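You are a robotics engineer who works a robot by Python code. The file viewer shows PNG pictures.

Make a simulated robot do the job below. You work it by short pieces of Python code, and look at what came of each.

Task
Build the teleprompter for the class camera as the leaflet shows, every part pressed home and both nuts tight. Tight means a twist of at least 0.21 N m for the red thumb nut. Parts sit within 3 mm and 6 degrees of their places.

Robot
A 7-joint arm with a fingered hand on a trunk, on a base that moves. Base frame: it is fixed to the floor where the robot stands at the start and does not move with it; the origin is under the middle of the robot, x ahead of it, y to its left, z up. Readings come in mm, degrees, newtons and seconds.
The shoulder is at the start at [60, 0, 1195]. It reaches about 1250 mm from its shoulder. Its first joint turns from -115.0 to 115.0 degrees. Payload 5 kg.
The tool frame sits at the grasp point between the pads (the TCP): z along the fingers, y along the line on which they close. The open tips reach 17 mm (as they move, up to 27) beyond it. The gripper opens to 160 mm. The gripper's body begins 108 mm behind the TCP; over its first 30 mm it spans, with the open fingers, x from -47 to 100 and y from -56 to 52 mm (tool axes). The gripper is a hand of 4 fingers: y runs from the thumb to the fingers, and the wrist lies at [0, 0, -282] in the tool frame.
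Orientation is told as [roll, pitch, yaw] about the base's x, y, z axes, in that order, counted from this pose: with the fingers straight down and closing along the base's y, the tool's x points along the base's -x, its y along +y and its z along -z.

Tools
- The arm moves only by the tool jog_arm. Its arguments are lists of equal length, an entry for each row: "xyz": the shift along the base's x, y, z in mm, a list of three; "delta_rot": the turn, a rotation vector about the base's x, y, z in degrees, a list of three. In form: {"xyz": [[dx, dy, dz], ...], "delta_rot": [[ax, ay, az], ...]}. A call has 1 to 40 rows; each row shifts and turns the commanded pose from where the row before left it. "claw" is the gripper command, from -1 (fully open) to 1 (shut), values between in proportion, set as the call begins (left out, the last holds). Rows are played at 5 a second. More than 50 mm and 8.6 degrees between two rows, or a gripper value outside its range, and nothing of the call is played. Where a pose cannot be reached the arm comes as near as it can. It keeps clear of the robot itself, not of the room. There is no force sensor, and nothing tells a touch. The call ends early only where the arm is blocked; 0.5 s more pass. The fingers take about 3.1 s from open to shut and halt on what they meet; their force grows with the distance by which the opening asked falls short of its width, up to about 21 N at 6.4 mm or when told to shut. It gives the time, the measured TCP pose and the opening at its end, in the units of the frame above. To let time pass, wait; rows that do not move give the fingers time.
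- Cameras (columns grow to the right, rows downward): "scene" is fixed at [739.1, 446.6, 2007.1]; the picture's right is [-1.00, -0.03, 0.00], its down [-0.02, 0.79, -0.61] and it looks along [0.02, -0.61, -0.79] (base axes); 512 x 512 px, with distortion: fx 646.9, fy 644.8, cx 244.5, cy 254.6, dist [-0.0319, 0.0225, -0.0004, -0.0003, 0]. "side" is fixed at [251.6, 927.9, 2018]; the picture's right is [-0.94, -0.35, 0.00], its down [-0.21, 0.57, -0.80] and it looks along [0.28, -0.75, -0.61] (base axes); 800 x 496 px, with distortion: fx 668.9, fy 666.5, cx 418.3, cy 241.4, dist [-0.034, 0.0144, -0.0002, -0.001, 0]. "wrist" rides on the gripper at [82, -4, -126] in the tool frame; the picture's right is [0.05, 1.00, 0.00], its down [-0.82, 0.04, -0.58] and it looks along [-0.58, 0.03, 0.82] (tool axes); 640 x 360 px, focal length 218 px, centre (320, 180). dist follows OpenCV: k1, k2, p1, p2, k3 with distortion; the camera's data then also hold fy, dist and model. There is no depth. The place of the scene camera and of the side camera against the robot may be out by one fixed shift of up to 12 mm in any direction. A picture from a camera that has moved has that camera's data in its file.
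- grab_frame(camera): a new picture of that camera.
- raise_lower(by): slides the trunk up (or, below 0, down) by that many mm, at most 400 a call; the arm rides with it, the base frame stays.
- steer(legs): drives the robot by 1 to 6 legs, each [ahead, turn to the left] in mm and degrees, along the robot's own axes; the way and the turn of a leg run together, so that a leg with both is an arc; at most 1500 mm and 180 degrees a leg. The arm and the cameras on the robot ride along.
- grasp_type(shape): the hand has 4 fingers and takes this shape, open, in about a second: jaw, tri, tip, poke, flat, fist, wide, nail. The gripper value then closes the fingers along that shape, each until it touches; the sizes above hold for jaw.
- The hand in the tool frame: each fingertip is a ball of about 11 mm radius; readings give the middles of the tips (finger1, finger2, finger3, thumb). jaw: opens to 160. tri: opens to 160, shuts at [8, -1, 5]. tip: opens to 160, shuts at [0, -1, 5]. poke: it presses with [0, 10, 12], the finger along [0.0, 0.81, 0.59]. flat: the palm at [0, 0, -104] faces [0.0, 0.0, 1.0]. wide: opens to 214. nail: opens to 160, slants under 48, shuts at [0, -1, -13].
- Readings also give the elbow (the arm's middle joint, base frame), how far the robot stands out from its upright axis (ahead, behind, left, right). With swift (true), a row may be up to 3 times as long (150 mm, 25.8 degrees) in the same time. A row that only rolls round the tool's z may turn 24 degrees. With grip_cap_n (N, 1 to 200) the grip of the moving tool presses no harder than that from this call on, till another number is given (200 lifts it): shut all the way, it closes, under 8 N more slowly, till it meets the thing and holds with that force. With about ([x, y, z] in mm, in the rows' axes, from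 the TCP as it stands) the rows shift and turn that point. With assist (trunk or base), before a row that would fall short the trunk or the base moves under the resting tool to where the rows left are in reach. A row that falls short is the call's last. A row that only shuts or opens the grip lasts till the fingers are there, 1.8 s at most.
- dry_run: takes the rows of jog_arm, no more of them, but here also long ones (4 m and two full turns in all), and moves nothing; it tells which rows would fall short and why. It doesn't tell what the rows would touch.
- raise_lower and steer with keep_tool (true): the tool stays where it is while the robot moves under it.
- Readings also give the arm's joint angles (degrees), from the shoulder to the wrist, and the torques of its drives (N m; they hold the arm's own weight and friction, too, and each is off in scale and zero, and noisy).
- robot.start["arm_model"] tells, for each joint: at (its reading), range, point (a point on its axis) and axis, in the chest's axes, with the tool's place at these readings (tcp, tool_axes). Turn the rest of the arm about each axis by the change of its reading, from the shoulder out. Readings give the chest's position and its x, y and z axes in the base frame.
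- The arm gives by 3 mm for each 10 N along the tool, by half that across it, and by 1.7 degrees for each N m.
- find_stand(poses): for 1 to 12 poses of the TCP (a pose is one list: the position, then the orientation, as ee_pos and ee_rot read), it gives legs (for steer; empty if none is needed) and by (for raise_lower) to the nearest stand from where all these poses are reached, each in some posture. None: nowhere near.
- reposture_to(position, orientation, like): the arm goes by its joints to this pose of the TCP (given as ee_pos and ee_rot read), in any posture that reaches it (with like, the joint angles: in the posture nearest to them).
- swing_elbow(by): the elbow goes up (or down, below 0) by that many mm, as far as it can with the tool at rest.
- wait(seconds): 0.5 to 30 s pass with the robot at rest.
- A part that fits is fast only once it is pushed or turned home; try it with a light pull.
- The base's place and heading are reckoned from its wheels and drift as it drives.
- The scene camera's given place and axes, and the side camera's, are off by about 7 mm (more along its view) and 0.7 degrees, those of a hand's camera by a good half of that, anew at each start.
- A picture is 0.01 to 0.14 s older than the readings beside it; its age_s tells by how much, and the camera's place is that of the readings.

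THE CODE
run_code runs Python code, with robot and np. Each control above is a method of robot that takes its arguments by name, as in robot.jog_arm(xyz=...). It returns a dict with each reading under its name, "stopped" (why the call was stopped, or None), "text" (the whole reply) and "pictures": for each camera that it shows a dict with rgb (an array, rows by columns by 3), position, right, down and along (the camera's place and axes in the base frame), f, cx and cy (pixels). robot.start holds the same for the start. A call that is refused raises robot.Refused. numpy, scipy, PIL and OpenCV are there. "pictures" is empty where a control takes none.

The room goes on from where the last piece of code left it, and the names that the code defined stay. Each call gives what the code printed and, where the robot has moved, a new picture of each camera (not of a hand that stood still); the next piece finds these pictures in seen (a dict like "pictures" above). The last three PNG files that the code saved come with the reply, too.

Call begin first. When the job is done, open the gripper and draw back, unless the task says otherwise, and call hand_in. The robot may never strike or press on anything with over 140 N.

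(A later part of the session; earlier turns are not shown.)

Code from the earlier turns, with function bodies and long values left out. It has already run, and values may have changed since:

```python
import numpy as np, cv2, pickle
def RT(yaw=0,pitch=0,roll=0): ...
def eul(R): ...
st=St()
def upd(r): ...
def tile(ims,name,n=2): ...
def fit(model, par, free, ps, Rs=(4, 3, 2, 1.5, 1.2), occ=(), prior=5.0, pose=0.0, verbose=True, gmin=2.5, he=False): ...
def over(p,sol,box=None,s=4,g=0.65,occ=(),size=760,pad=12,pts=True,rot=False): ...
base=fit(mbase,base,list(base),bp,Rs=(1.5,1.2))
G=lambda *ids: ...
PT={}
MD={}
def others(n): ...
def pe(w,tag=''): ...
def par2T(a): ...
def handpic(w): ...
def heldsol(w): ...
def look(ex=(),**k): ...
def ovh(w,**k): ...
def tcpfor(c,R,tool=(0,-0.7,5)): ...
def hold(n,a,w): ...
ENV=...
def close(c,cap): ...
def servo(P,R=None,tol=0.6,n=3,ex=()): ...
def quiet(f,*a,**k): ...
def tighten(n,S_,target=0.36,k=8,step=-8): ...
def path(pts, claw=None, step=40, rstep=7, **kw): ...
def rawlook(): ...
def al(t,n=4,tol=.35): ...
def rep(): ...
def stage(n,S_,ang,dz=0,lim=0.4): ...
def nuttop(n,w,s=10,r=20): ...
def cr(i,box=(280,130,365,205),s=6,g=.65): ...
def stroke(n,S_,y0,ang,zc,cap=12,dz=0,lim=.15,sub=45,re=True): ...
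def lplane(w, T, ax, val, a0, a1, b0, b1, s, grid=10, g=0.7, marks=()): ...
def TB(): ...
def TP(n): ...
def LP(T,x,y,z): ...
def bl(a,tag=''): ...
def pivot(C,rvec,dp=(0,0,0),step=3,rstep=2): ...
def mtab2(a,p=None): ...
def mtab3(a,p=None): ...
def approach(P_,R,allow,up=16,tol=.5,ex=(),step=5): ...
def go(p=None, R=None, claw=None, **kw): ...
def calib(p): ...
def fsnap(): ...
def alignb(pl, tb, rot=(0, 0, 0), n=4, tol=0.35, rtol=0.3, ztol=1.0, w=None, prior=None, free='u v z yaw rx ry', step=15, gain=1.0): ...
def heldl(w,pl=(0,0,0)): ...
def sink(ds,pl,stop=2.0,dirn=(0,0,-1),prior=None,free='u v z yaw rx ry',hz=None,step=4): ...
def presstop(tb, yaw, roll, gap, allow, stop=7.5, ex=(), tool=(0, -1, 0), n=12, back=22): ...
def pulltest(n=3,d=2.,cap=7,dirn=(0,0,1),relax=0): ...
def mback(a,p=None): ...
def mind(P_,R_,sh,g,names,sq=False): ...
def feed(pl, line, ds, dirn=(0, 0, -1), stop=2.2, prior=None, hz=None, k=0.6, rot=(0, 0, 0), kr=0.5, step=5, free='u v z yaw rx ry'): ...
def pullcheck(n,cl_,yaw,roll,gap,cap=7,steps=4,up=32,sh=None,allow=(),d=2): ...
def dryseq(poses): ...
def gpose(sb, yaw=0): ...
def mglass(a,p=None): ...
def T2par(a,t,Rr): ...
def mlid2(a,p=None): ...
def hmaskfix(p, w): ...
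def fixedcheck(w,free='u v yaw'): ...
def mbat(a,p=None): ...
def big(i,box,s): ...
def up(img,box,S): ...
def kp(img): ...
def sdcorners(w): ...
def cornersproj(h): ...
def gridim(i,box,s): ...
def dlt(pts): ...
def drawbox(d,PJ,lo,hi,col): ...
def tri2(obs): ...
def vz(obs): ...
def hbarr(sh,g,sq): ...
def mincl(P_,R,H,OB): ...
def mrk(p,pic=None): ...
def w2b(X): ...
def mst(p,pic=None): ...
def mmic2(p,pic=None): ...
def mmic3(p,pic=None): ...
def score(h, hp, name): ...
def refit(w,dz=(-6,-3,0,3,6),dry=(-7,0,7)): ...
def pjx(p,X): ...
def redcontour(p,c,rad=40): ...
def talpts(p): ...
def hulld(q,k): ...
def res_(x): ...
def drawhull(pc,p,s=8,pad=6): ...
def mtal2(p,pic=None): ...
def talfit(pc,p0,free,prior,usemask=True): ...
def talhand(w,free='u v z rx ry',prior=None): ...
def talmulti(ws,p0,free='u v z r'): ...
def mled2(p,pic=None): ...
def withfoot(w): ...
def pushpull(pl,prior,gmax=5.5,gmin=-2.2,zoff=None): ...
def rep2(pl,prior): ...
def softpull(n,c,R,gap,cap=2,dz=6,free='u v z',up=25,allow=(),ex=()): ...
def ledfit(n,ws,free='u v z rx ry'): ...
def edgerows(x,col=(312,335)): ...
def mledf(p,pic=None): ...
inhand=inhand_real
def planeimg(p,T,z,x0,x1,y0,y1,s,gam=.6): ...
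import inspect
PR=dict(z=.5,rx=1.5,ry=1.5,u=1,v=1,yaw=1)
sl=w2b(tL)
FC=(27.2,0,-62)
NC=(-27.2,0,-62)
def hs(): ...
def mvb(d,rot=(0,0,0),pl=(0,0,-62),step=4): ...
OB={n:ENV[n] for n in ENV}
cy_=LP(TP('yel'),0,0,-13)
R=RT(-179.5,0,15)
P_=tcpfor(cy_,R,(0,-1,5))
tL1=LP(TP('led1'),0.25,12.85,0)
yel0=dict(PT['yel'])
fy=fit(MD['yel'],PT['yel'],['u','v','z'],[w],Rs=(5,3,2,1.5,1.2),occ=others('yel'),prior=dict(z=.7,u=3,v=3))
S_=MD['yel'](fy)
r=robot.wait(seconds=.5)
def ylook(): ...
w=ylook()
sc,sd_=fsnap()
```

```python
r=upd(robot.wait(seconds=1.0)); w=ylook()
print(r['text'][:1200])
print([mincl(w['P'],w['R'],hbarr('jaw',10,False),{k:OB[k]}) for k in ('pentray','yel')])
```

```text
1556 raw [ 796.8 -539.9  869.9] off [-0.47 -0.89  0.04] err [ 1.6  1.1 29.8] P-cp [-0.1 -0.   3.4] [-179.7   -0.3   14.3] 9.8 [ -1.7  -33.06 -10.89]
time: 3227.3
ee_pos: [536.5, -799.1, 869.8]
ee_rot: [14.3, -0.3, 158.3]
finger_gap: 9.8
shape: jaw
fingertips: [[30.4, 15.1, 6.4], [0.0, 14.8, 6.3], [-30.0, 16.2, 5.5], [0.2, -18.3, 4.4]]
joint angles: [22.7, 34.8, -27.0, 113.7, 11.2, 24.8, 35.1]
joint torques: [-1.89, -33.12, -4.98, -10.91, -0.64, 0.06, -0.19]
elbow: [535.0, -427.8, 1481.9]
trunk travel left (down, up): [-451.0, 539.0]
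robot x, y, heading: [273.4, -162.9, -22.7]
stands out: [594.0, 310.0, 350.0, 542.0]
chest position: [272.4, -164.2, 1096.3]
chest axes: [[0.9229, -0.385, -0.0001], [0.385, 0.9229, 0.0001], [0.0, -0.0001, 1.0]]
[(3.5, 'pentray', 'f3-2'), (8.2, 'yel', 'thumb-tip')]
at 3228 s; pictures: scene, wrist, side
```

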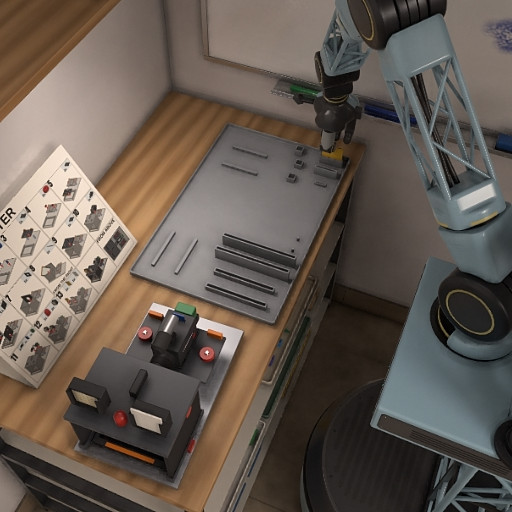

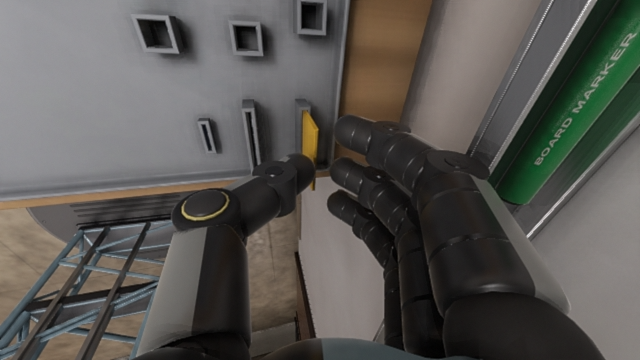

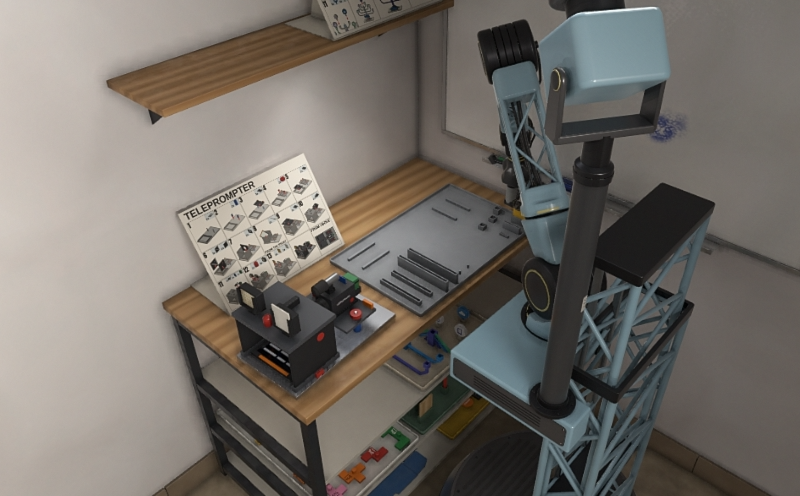

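```python
go(st.cp+[-1.2,0,-3],step=3); w=ylook()
r=upd(robot.wait(seconds=.5)); print(r['fingertips'],r['chest position'],r['joint torques'])
```

```text
1557 raw [ 796.1 -541.   865.7] off [ 0.35 -1.06 -0.02] err [ 0.1  0.2 25.7] P-cp [ 0.4 -1.1  2.2] [-179.7   -0.3   14.3] 9.8 [ -1.74 -32.77 -10.97]
[[30.4, 15.1, 6.4], [0.0, 14.8, 6.3], [-30.0, 16.2, 5.5], [0.2, -18.3, 4.4]] [272.4, -164.2, 1096.3] [-1.18, -33.32, -5.26, -10.83, -0.51, 0.05, -0.15]
at 3230 s; pictures: scene, wrist, side
```

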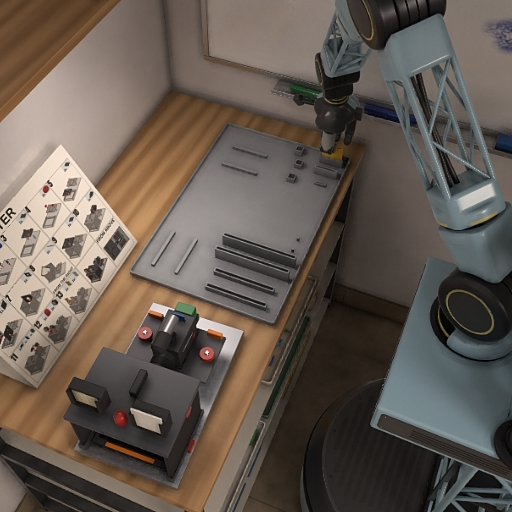

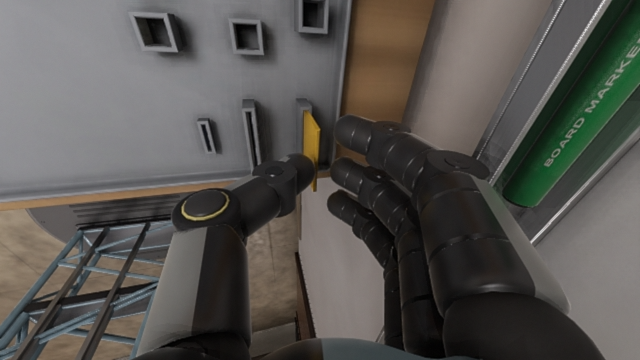

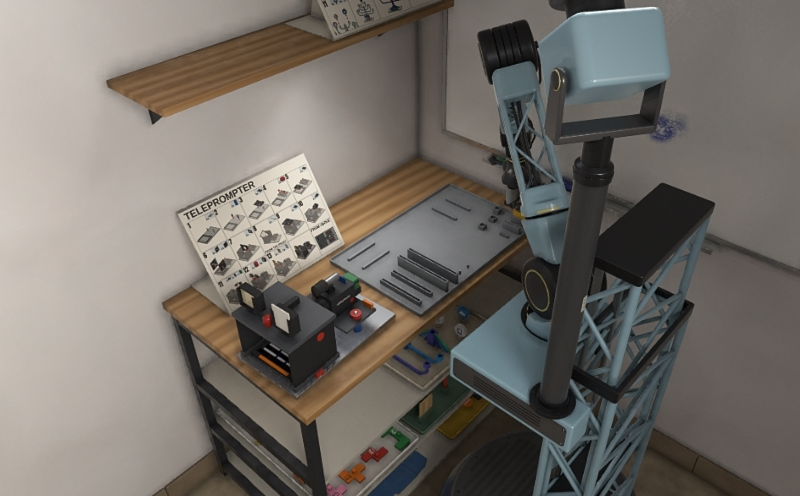

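```python
ws=[]
for zt in (17,8,0):
    e=P_+[0,0,zt]-w['Pc']; go(st.cp+e*[.6,.6,1],step=4); w=ylook(); ws.append(w)
    if abs((w['Pc']-P_)[1])>2 : break
print(mincl(w['Pc'],w['R'],hbarr('jaw',10,False),{'yel':OB['yel']}))
tile([cr(x,(280,90,380,240),5) for x in ws],'a.png',3)
```

```text
1558 raw [ 795.3 -540.3  856.5] off [-0.36 -0.45 -0.09] err [ 0.   0.2 16.5] P-cp [-0.3 -0.3  1.7] [-179.7   -0.3   14.3] 9.8 [ -1.3  -34.22 -10.84]
1559 raw [ 796.2 -541.2  846.9] off [ 0.05 -1.3  -0.1 ] err [0.5 0.2 6.9] P-cp [ 0.6 -1.1  0.6] [-179.7   -0.3   14.3] 9.8 [ -1.4  -34.36 -10.82]
1560 raw [ 795.  -541.7  840.7] off [-1.16 -1.87 -0.08] err [0.5 0.3 0.7] P-cp [-0.3 -1.5  1.4] [-179.7   -0.3   14.4] 9.8 [ -1.62 -34.71 -10.55]
(3.2, 'yel', 'thumb-tip')
at 3234 s; pictures: scene, wrist, side, a.png
```

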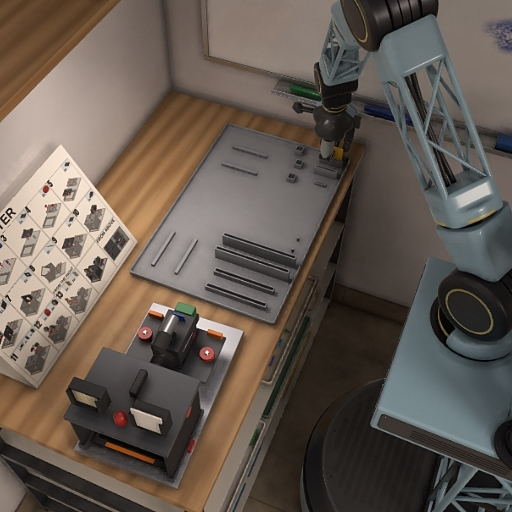

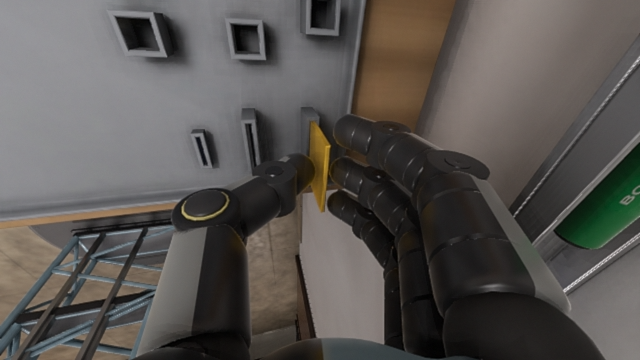

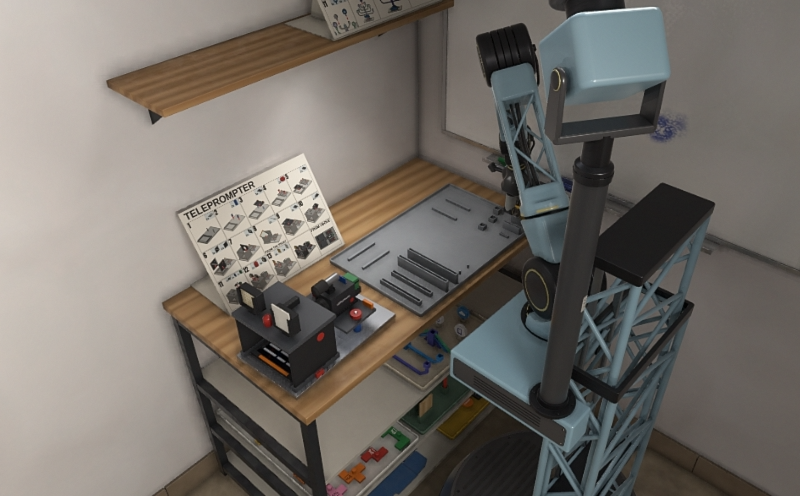

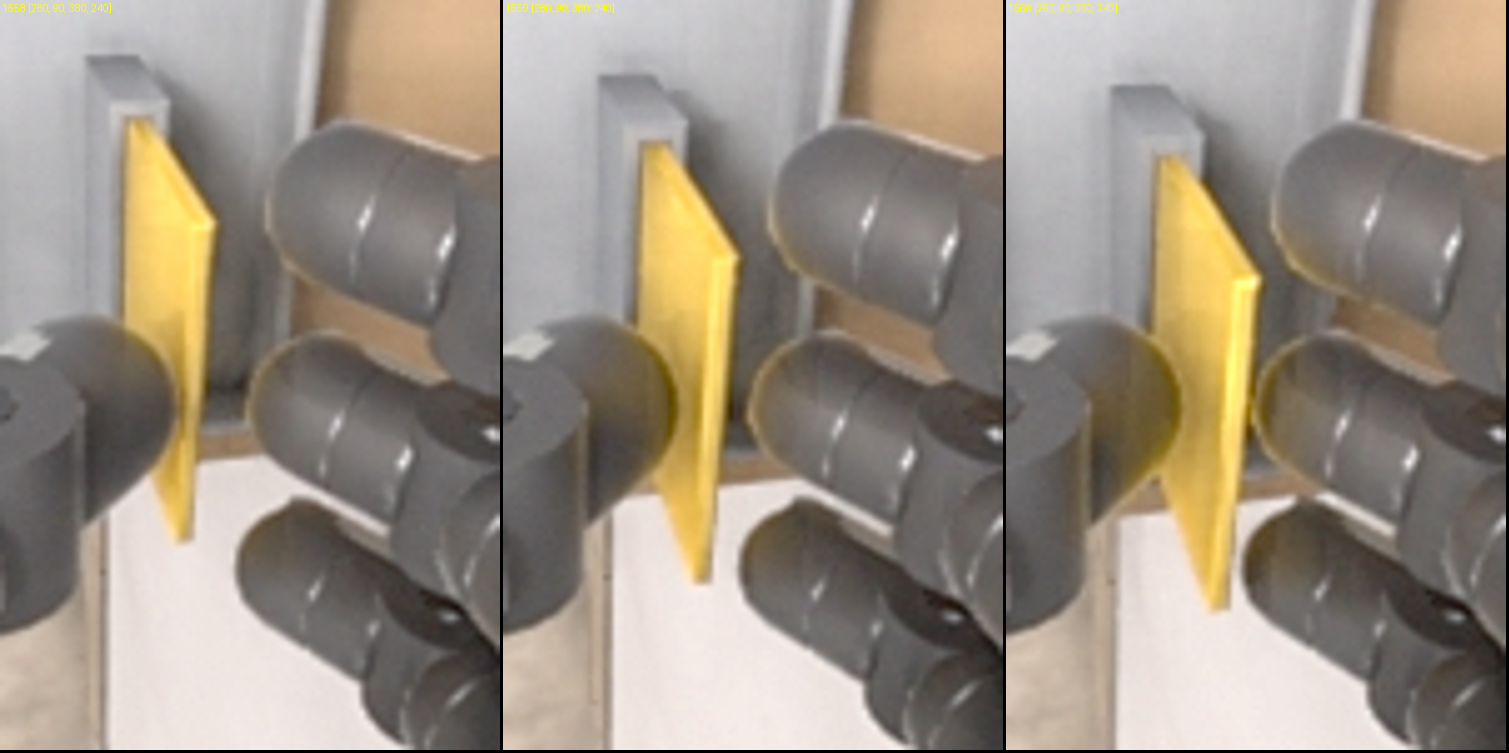

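```python
w_pre=w
close(0,15); print(st.gap)
w=ylook(); w_g=w
wc=dict(w); wc['P']=w['Pc']
hold('yel',dict(yel0,w=27.2,t=1.5),wc)
r=upd(robot.wait(seconds=.5)); print(r['fingertips'])
ws=[w_pre,w]
for dz in (6,8):
    go(st.cp+[0,0,dz],step=4); w=rawlook(); ws.append(w); print(w['P'].round(1),(w['P']-st.cp).round(1),st.gap,st.tq[[0,1,3]])
tile([cr(x,(280,90,370,240),5) for x in ws],'a.png',4)
```

```text
1.3
1561 raw [ 795.1 -541.5  840.7] off [ 0.5  -1.19 -0.  ] err [-1.  -0.2  0.6] P-cp [-0.1 -1.2  1.4] [-179.7   -0.3   14.3] 1.3 [ -0.91 -34.28 -11.37]
in hand u -0.97 v 1.91 z 7.02 yaw 180.19 rx -14.09 ry 0.30
[[30.6, 9.0, 6.4], [-0.1, 8.6, 5.2], [-29.4, 9.1, 6.4], [0.1, -12.1, 2.3]]
[ 794.  -541.2  846.7] [-1.2 -0.9  1.4] 1.1 [ -0.37 -33.89  -9.98]
[ 794.  -540.3  854.6] [-1.3 -0.   1.3] 1.1 [ -1.37 -33.61 -11.32]
at 3239 s; pictures: scene, wrist, side, a.png
```

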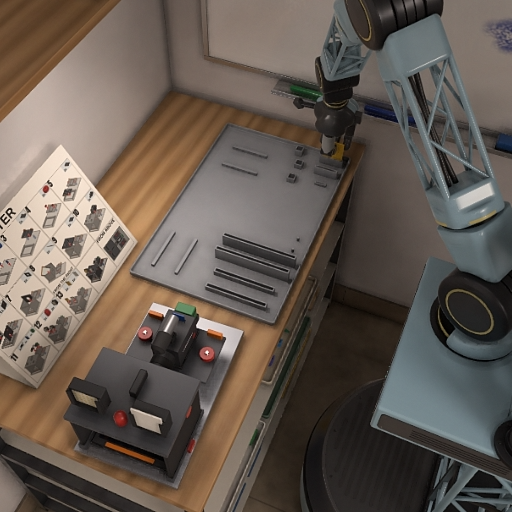

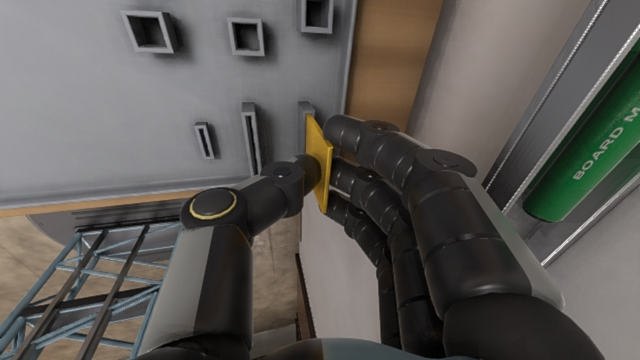

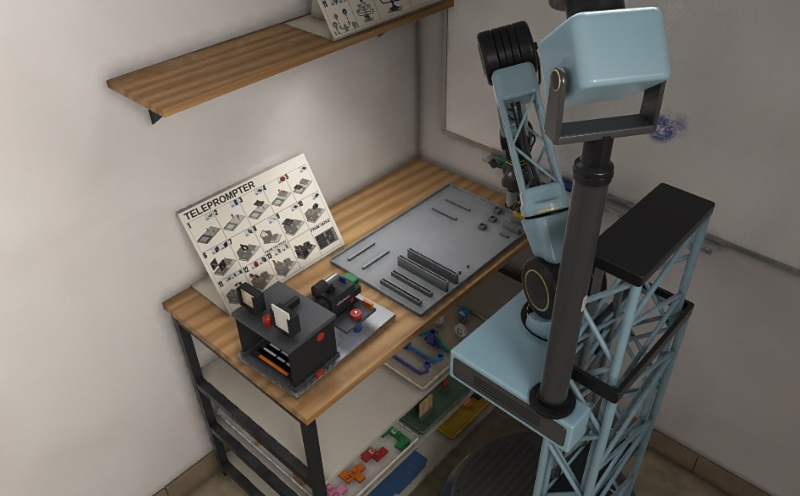

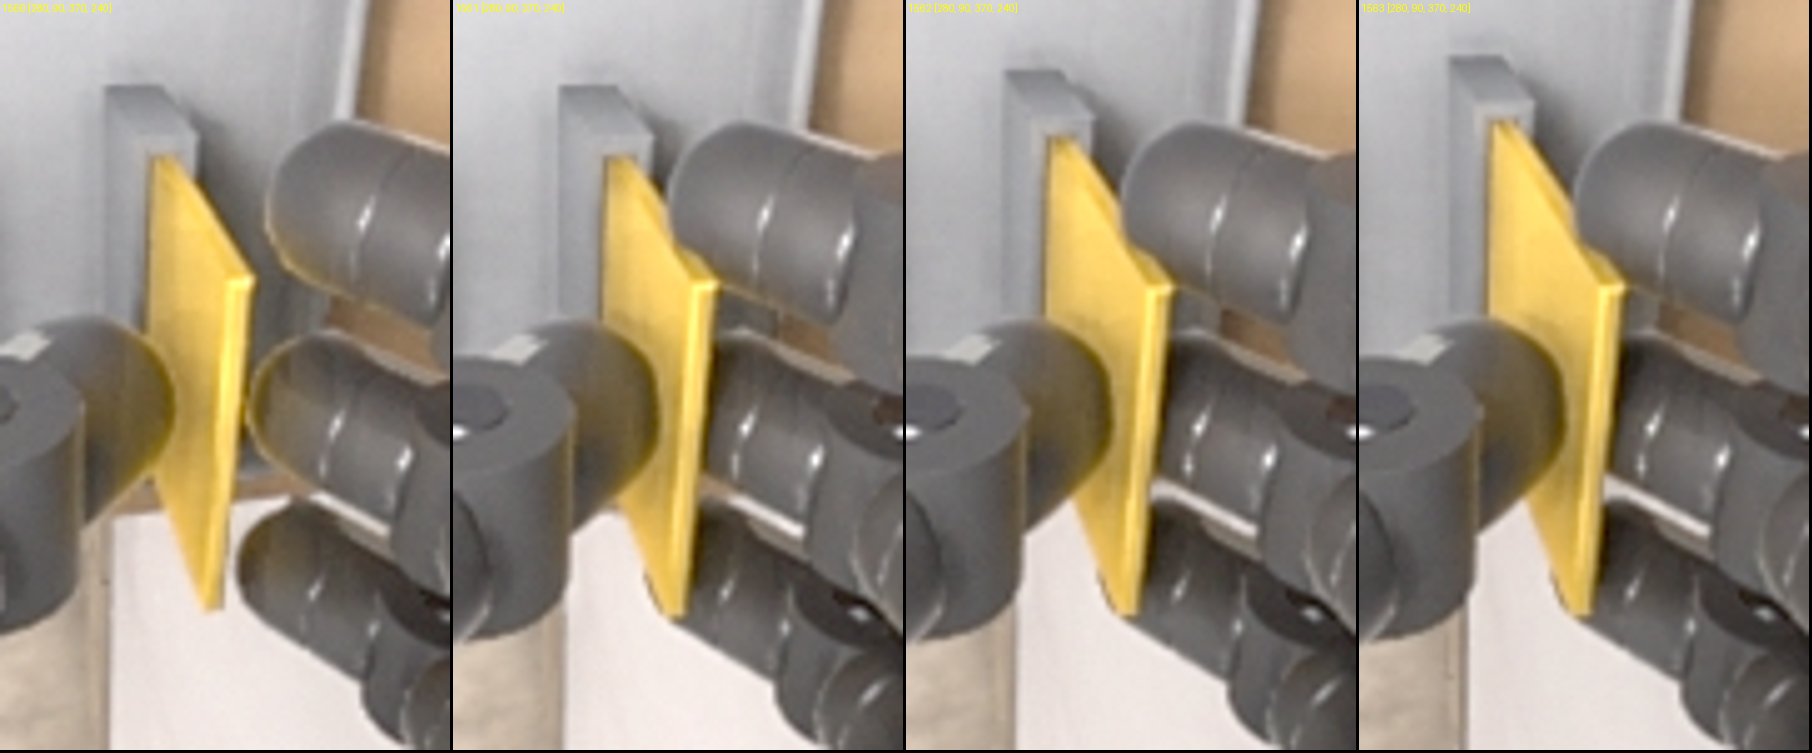

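```python
ws=[]
for d in ([0,0,8],[0,0,8],[0,1,7],[0,25,25]):
    go(st.cp+d,step=5); w=rawlook(); ws.append(w); print(w['P'].round(1),(w['P']-st.cp).round(1),st.gap,st.tq[[0,1,3]])
st.allow=set()
go([800,-420,960],step=12); w=rawlook(); ws.append(w)
tile([cr(x,(285,90,360,240),4.6) for x in ws],'a.png',5)
```

```text
[ 794.5 -541.2  862.2] [-0.8 -0.9  0.9] 1.1 [ -1.35 -33.05 -11.37]
[ 795.  -540.9  870.1] [-0.3 -0.6  0.8] 1.0 [ -1.66 -32.87 -11.12]
[ 795.4 -540.6  875.9] [ 0.2 -1.3 -0.4] 1.0 [ -1.33 -32.28 -11.03]
[ 795.4 -514.8  902. ] [ 0.1 -0.6  0.7] 1.0 [ -1.51 -31.02 -11.38]
at 3248 s; pictures: scene, wrist, side, a.png
```

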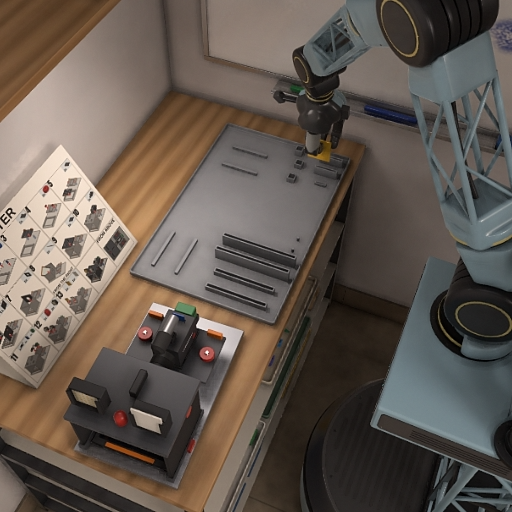

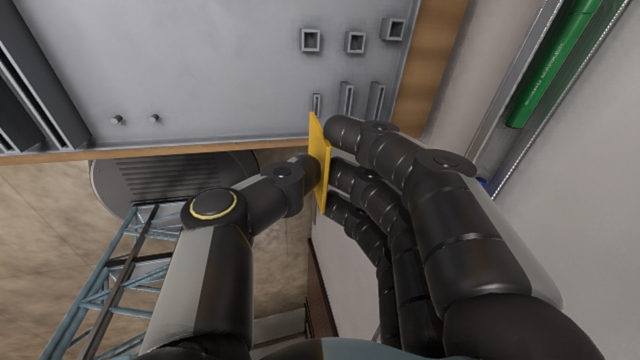

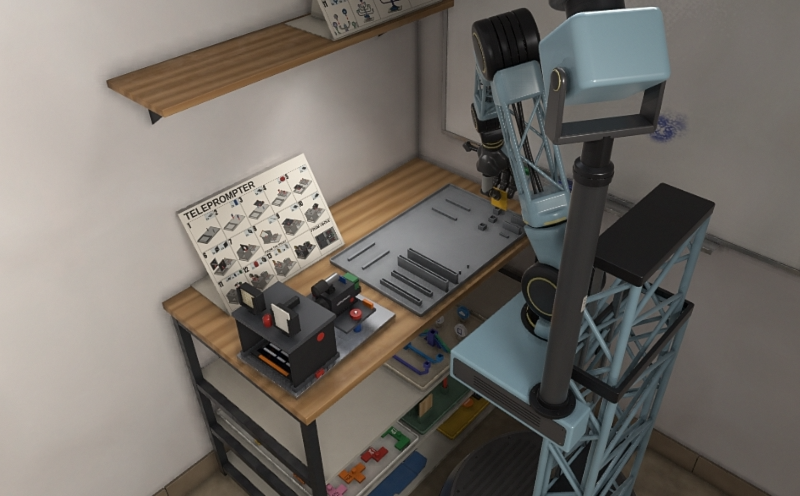

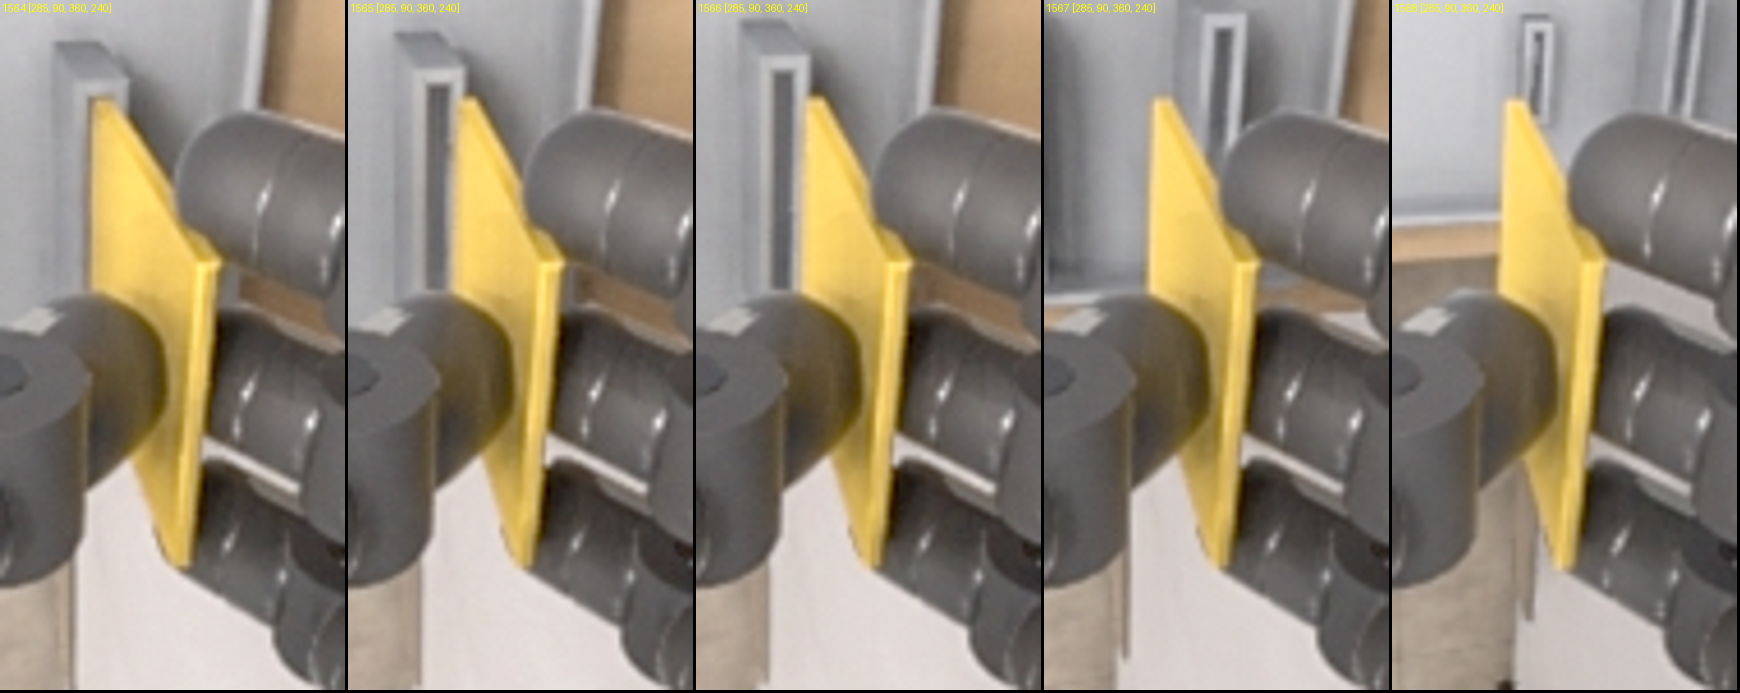

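```python
w_ref=w
st.h=dict(st.h,rx=-11.0); st.h0=dict(st.h)
inhand(w,prior=dict(z=1,rx=4),Rs=(4,3,2,1.5,1.2))
a0=ovh(w,size=700)
go([830,-300,1100],step=15)
Rl=RT(base['yaw']-180,0,11)
go([880,0,1100],Rl,step=15); st.yaw=base['yaw']-180
go([tL1[0],tL1[1],1100],step=15)
w=look(); pe(w)
inhand(w,prior=dict(z=1,rx=4))
tile([cr(x,(285,90,355,230),5) for x in (w_ref,w)]+[a0,ovh(w,size=700)],'a.png',5)
```

```text
fit n=38 med|e|=0.07 in=0.89: u 0.13(0.81), v 1.82(0.20), z 7.24(0.95), yaw 179.26(0.32), rx -11.61(0.24), ry 0.09(0.87)
 1569 P [ 944.67  362.41 1100.81] ypr [-176.63   -0.39   10.38] P-cp [1.39 1.76 0.81] read-P [ 0.29 -0.04 -0.11] gap 1.0
fit n=34 med|e|=0.25 in=0.68: u -0.63(1.07), v 1.72(0.18), z 7.09(0.95), yaw 179.65(0.41), rx -11.65(0.26), ry -0.58(1.15)
at 3262 s; pictures: scene, wrist, side, a.png
```

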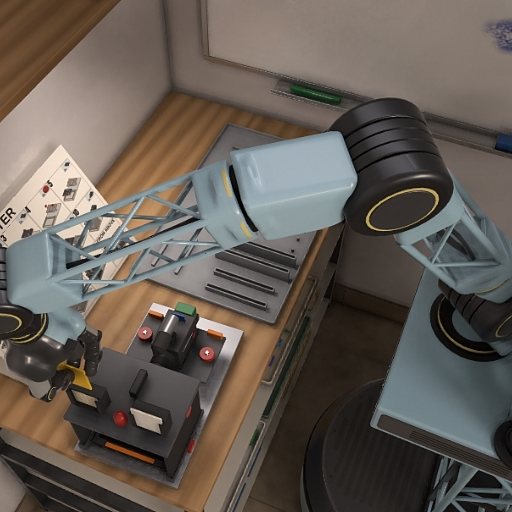

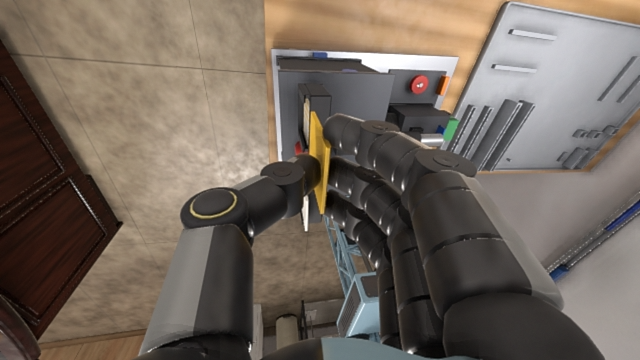

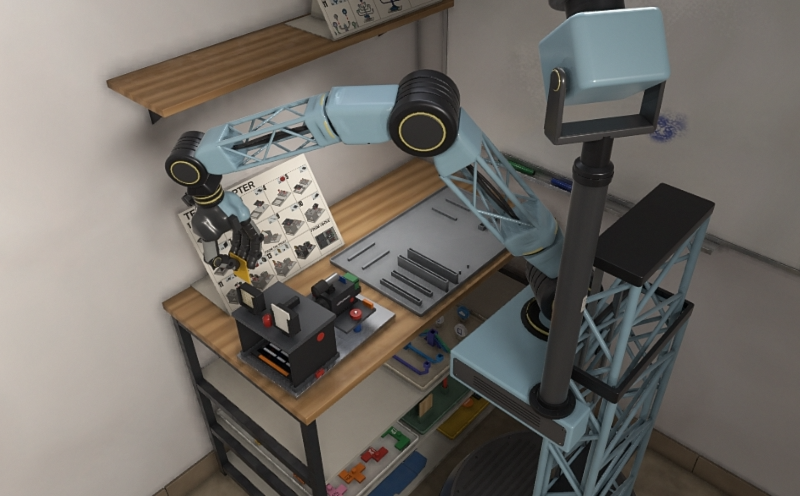

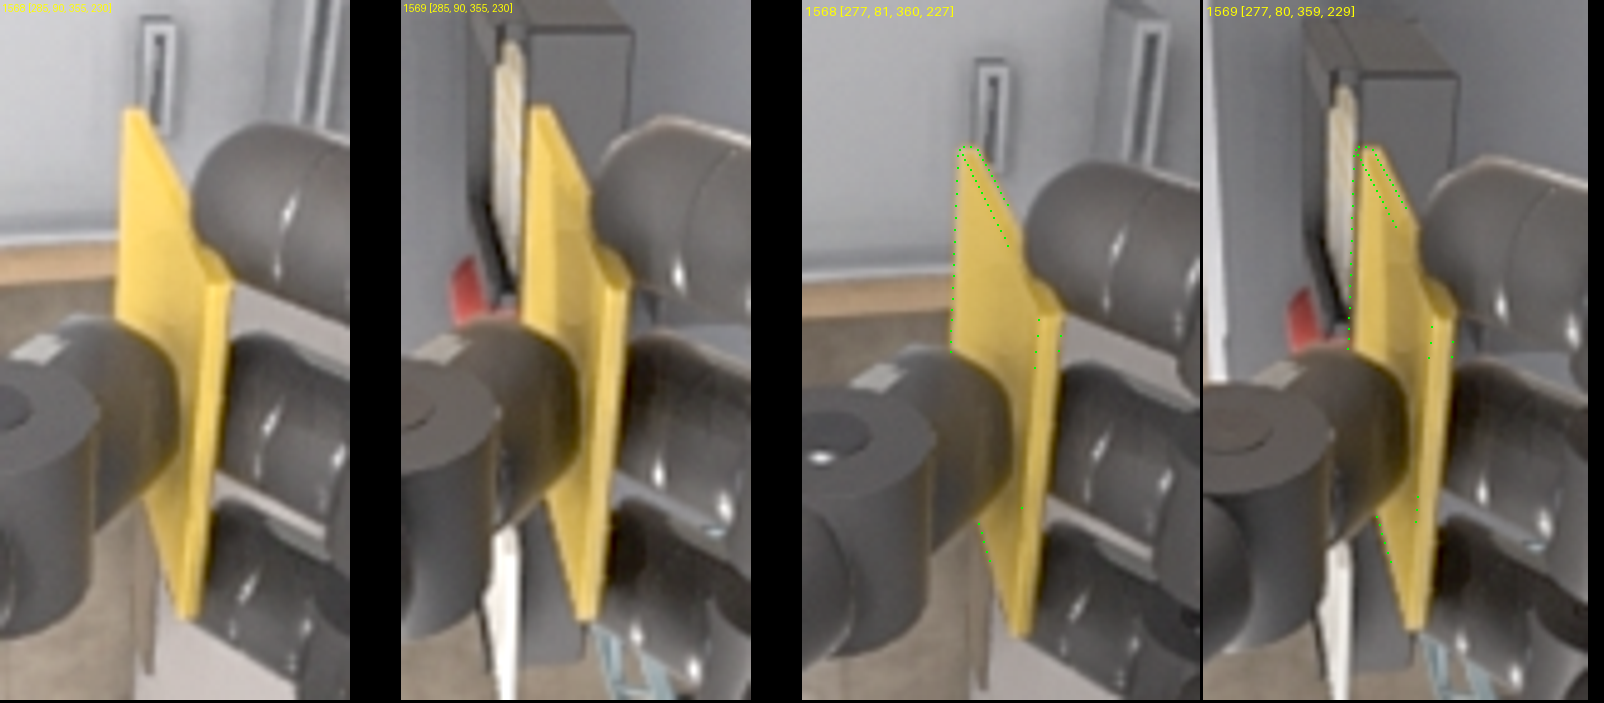

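```python
hp=handpic(w); print([ (k,type(hp[k]).__name__) for k in hp])
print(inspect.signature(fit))
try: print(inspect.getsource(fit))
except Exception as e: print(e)
tile([cr(w,(300,100,340,160),14),cr(w,(305,170,345,230),14)],'a.png',2)
```

```text
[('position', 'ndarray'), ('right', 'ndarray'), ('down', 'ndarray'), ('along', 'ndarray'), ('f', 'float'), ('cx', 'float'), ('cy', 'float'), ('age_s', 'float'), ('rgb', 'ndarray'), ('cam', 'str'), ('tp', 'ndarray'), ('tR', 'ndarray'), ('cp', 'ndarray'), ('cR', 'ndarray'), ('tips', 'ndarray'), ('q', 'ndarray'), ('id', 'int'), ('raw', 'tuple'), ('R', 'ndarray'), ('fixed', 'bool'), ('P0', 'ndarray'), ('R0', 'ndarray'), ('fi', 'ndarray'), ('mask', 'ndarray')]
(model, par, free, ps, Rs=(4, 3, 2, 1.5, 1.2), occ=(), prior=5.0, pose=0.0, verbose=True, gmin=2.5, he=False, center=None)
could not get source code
at 3262 s; pictures: a.png
```

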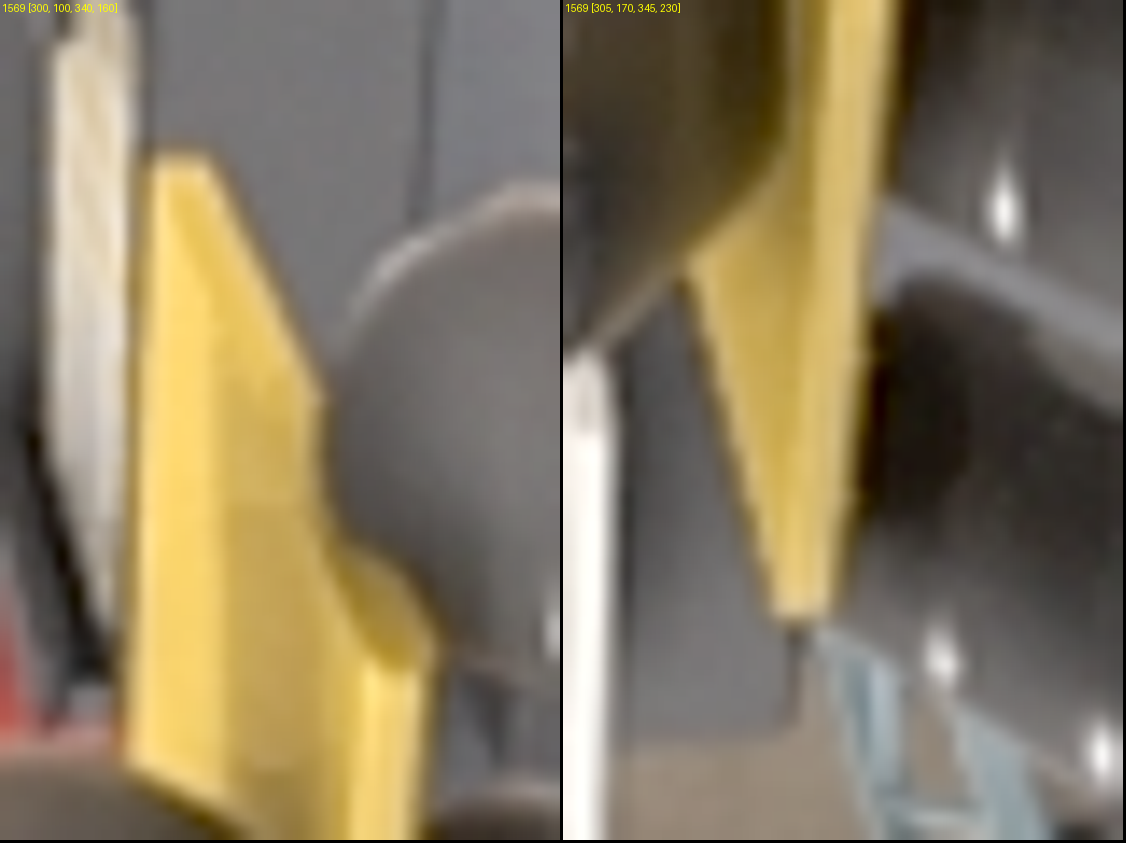

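```python
m=hp['mask']; print(m.dtype,m.shape,m[220,220],m[20,20])
yy,xx=np.mgrid[0:360,0:640]
occ_=((xx-335.5)**2+(yy-132)**2<14.5**2)|((xx<323)&(yy>151)&(yy<192))|(xx<300)|(xx>340)
MY=np.where(occ_,m[220,220],m[20,20]).astype(m.dtype)
handpic_real=handpic
def handpic(w):
    h=dict(handpic_real(w)); h['mask']=MY; return h
st.h=dict(st.h,rx=-10.5); st.h0=dict(st.h,u=-0.5,ry=0)
inhand(w,prior=dict(z=1,rx=4))
st.h0=dict(st.h)
over(handpic(w),MD['yel'](st.h),size=900,pad=10).save('a.png')
```

```text
uint8 (360, 640) 1 0
fit n=65 med|e|=0.14 in=0.80: u 0.51(0.50), v 1.51(0.09), z 7.41(0.84), yaw 179.38(0.21), rx -10.30(0.18), ry 0.74(0.41)
at 3262 s; pictures: a.png
```

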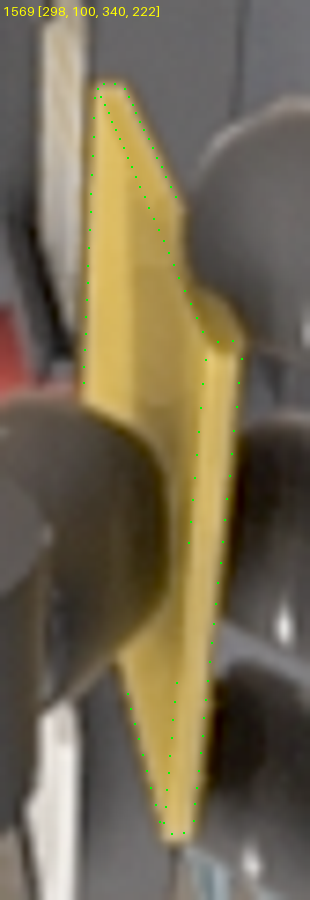

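```python
sl_w=sl.copy(); sl=w2b(tL1); print(sl)
st.cp=w['P'].copy()
w=alignb((0,0,-62),sl+[0,0,10],rot=(0,0,-0.1),n=3,w=w,prior=PR,step=8)
S_=MD['led1'](PT['led1'])
sc,sd_=fsnap()
a=over(w,S_+heldsol(w),size=900,pad=15)
b=over(sd_,S_+heldsol(w),size=800,pad=10)
tile([a,cr(w,(290,80,345,170),10),b],'a.png',3)
```

```text
[ 57.26  48.06 210.15]
  ab 1569 e [ -1.41  -1.43 -31.69] r [0.08 0.35 0.57] hz 7.4 1.0
  ab 1570 e [-0.2   0.97 -0.95] r [0.22 0.44 0.12] hz 7.5 1.0
  ab 1571 e [ 0.42  0.95 -0.37] r [ 0.5  -0.19  0.14] hz 7.5 1.0
  ab 1572 e [ 0.36 -0.1  -0.3 ] r [-0.09 -0.25  0.12] hz 7.5 1.0
at 3265 s; pictures: scene, wrist, side, a.png
```

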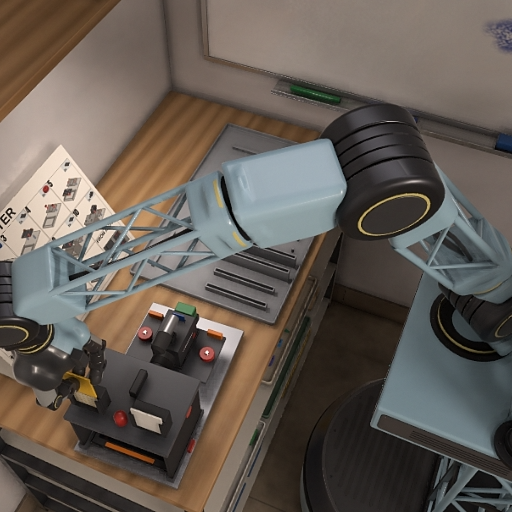

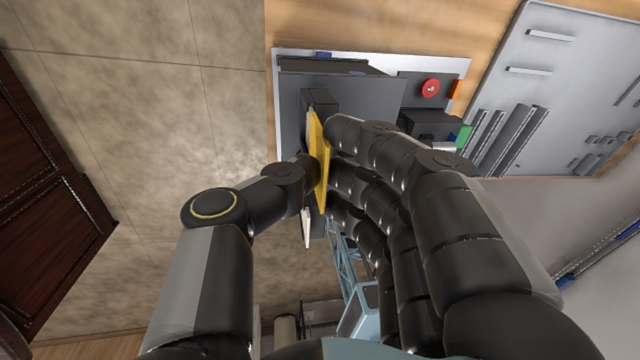

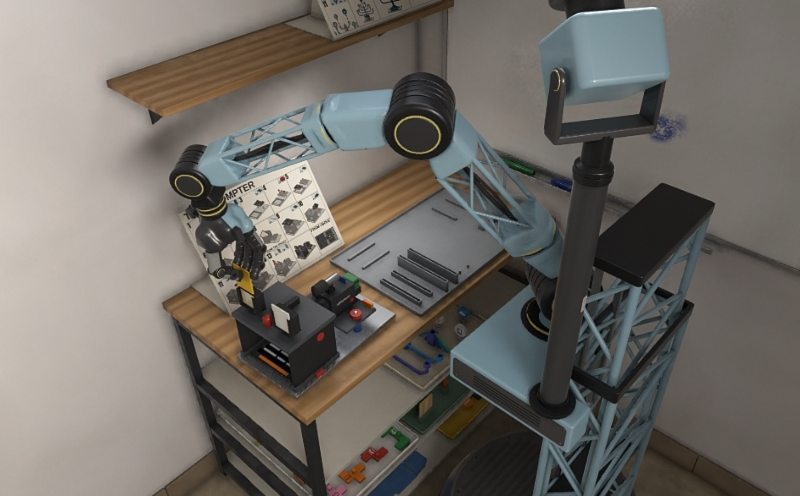

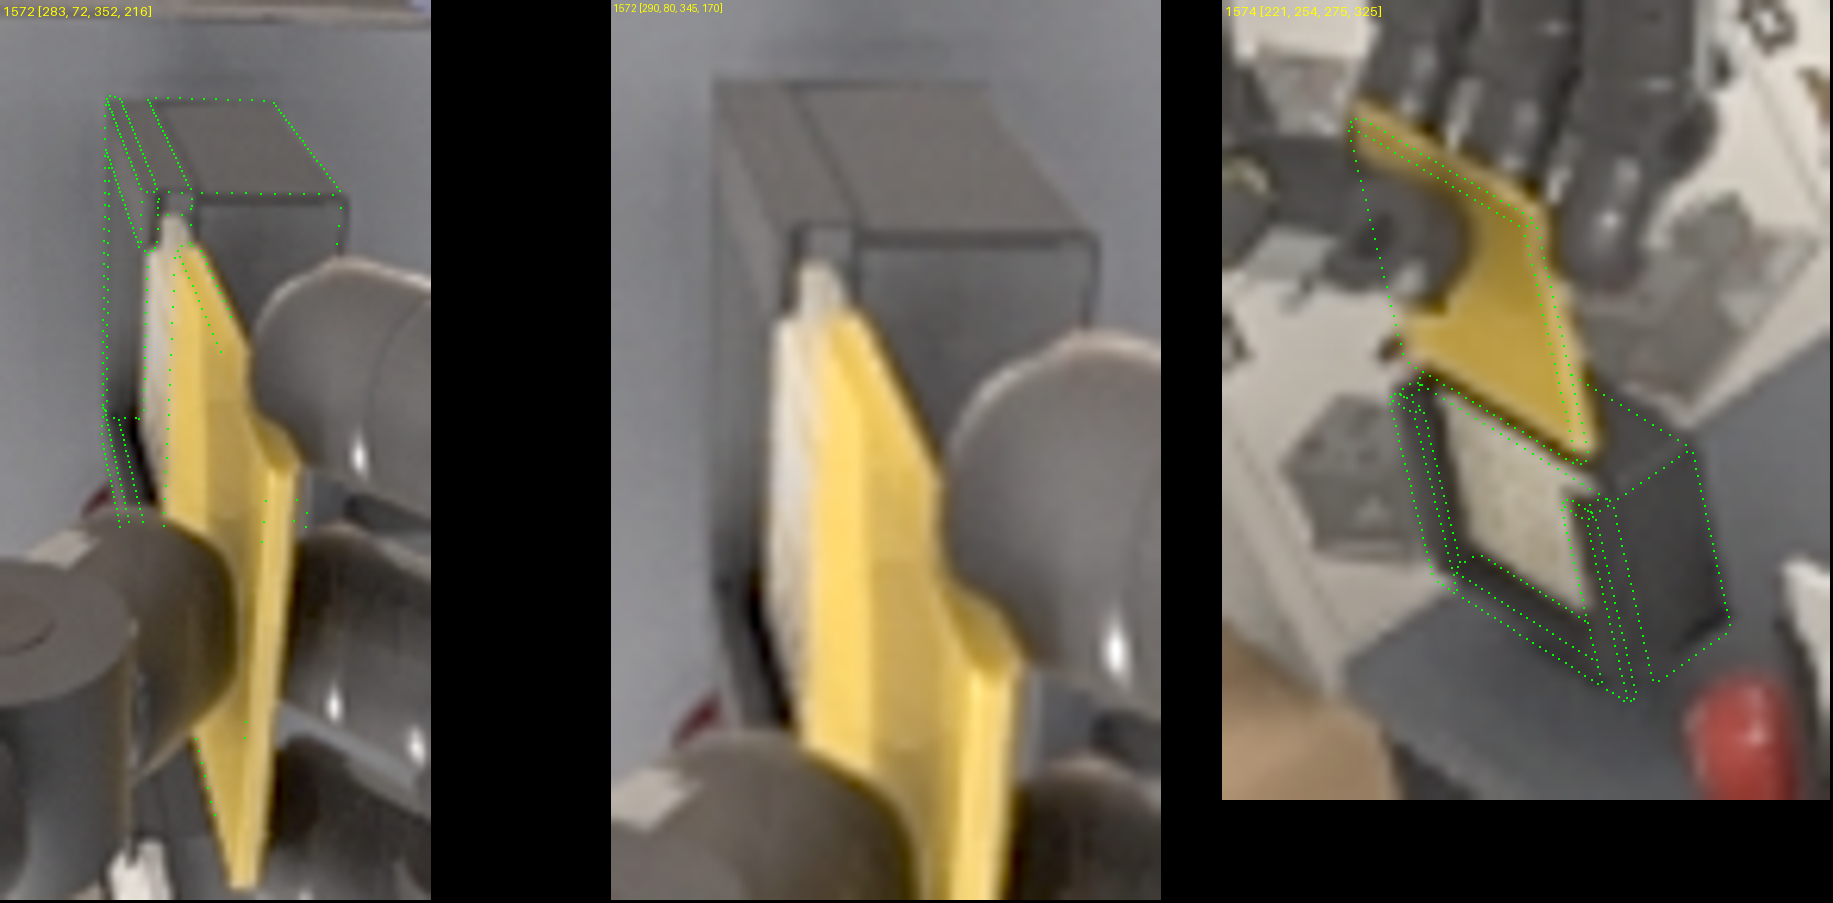

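```python
print(hs(), {k:round(float(st.h0[k]),2) for k in 'u v z yaw rx ry'.split()})
w69=G(1569)[0]
tile([over(handpic(w69),MD['yel'](st.h0),size=900,pad=10),over(handpic(w),MD['yel'](st.h0),size=900,pad=10),over(handpic(w),MD['yel'](st.h),size=900,pad=10)],'a.png',3)
fl=fit(MD['led1'],PT['led1'],['u','v'],[w],Rs=(2,1.5,1.2),occ=heldsol(w))
print(w2b(LP(par2T(fl),0.25,12.85,0))-sl)
```

```text
{'u': 0.57, 'v': 1.5, 'z': 7.47, 'yaw': 179.32, 'rx': -10.21, 'ry': 0.8} {'u': 0.51, 'v': 1.51, 'z': 7.41, 'yaw': 179.38, 'rx': -10.3, 'ry': 0.74}
fit n=143 med|e|=0.19 in=0.71: u 943.78(0.14), v 347.80(0.10)
[-0.02 -0.01  0.  ]
at 3265 s; pictures: a.png
```

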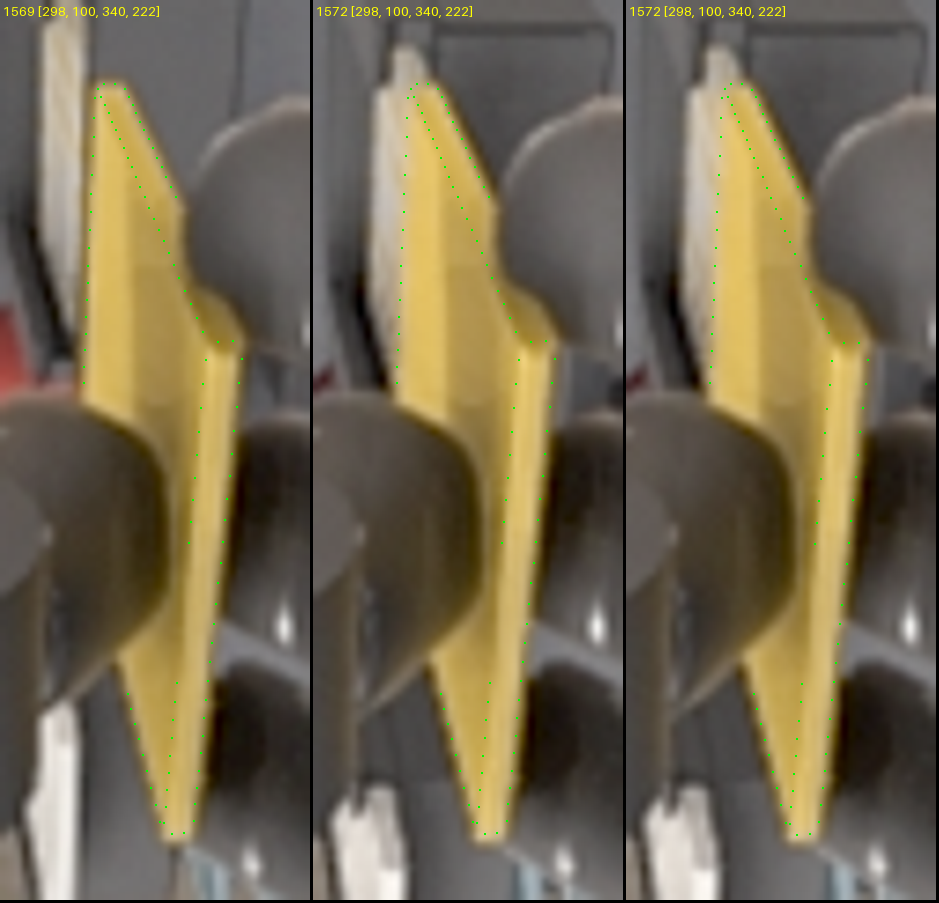

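```python
w=alignb(NC,sl+[-25.4,0.0,3],rot=(0,-4,-0.1),n=3,w=w,prior=PR,step=5)
print(heldl(w,FC)[0]-sl,heldl(w,NC)[0]-sl)
sc,sd_=fsnap()
a=over(w,S_+heldsol(w),size=800,pad=15)
b=over(sd_,S_+heldsol(w),size=800,pad=10)
tile([a,cr(w,(290,80,345,170),9),b],'a.png',3)
```

```text
ab 1572 e [ 2.16 -0.21 -7.41] r [-0.09 -4.25  0.12] hz 7.5 1.0
  ab 1575 e [ 0.6   0.64 -0.14] r [ 0.15  0.09 -0.15] hz 7.5 1.0
  ab 1576 e [0.34 0.22 0.44] r [ 0.06  0.17 -0.11] hz 7.5 1.0
  ab 1577 e [ 0.06 -0.25 -0.29] r [-0.08  0.2  -0.11] hz 7.5 1.0
[28.79  0.25  7.28] [-25.46   0.25   3.29]
at 3268 s; pictures: scene, wrist, side, a.png
```

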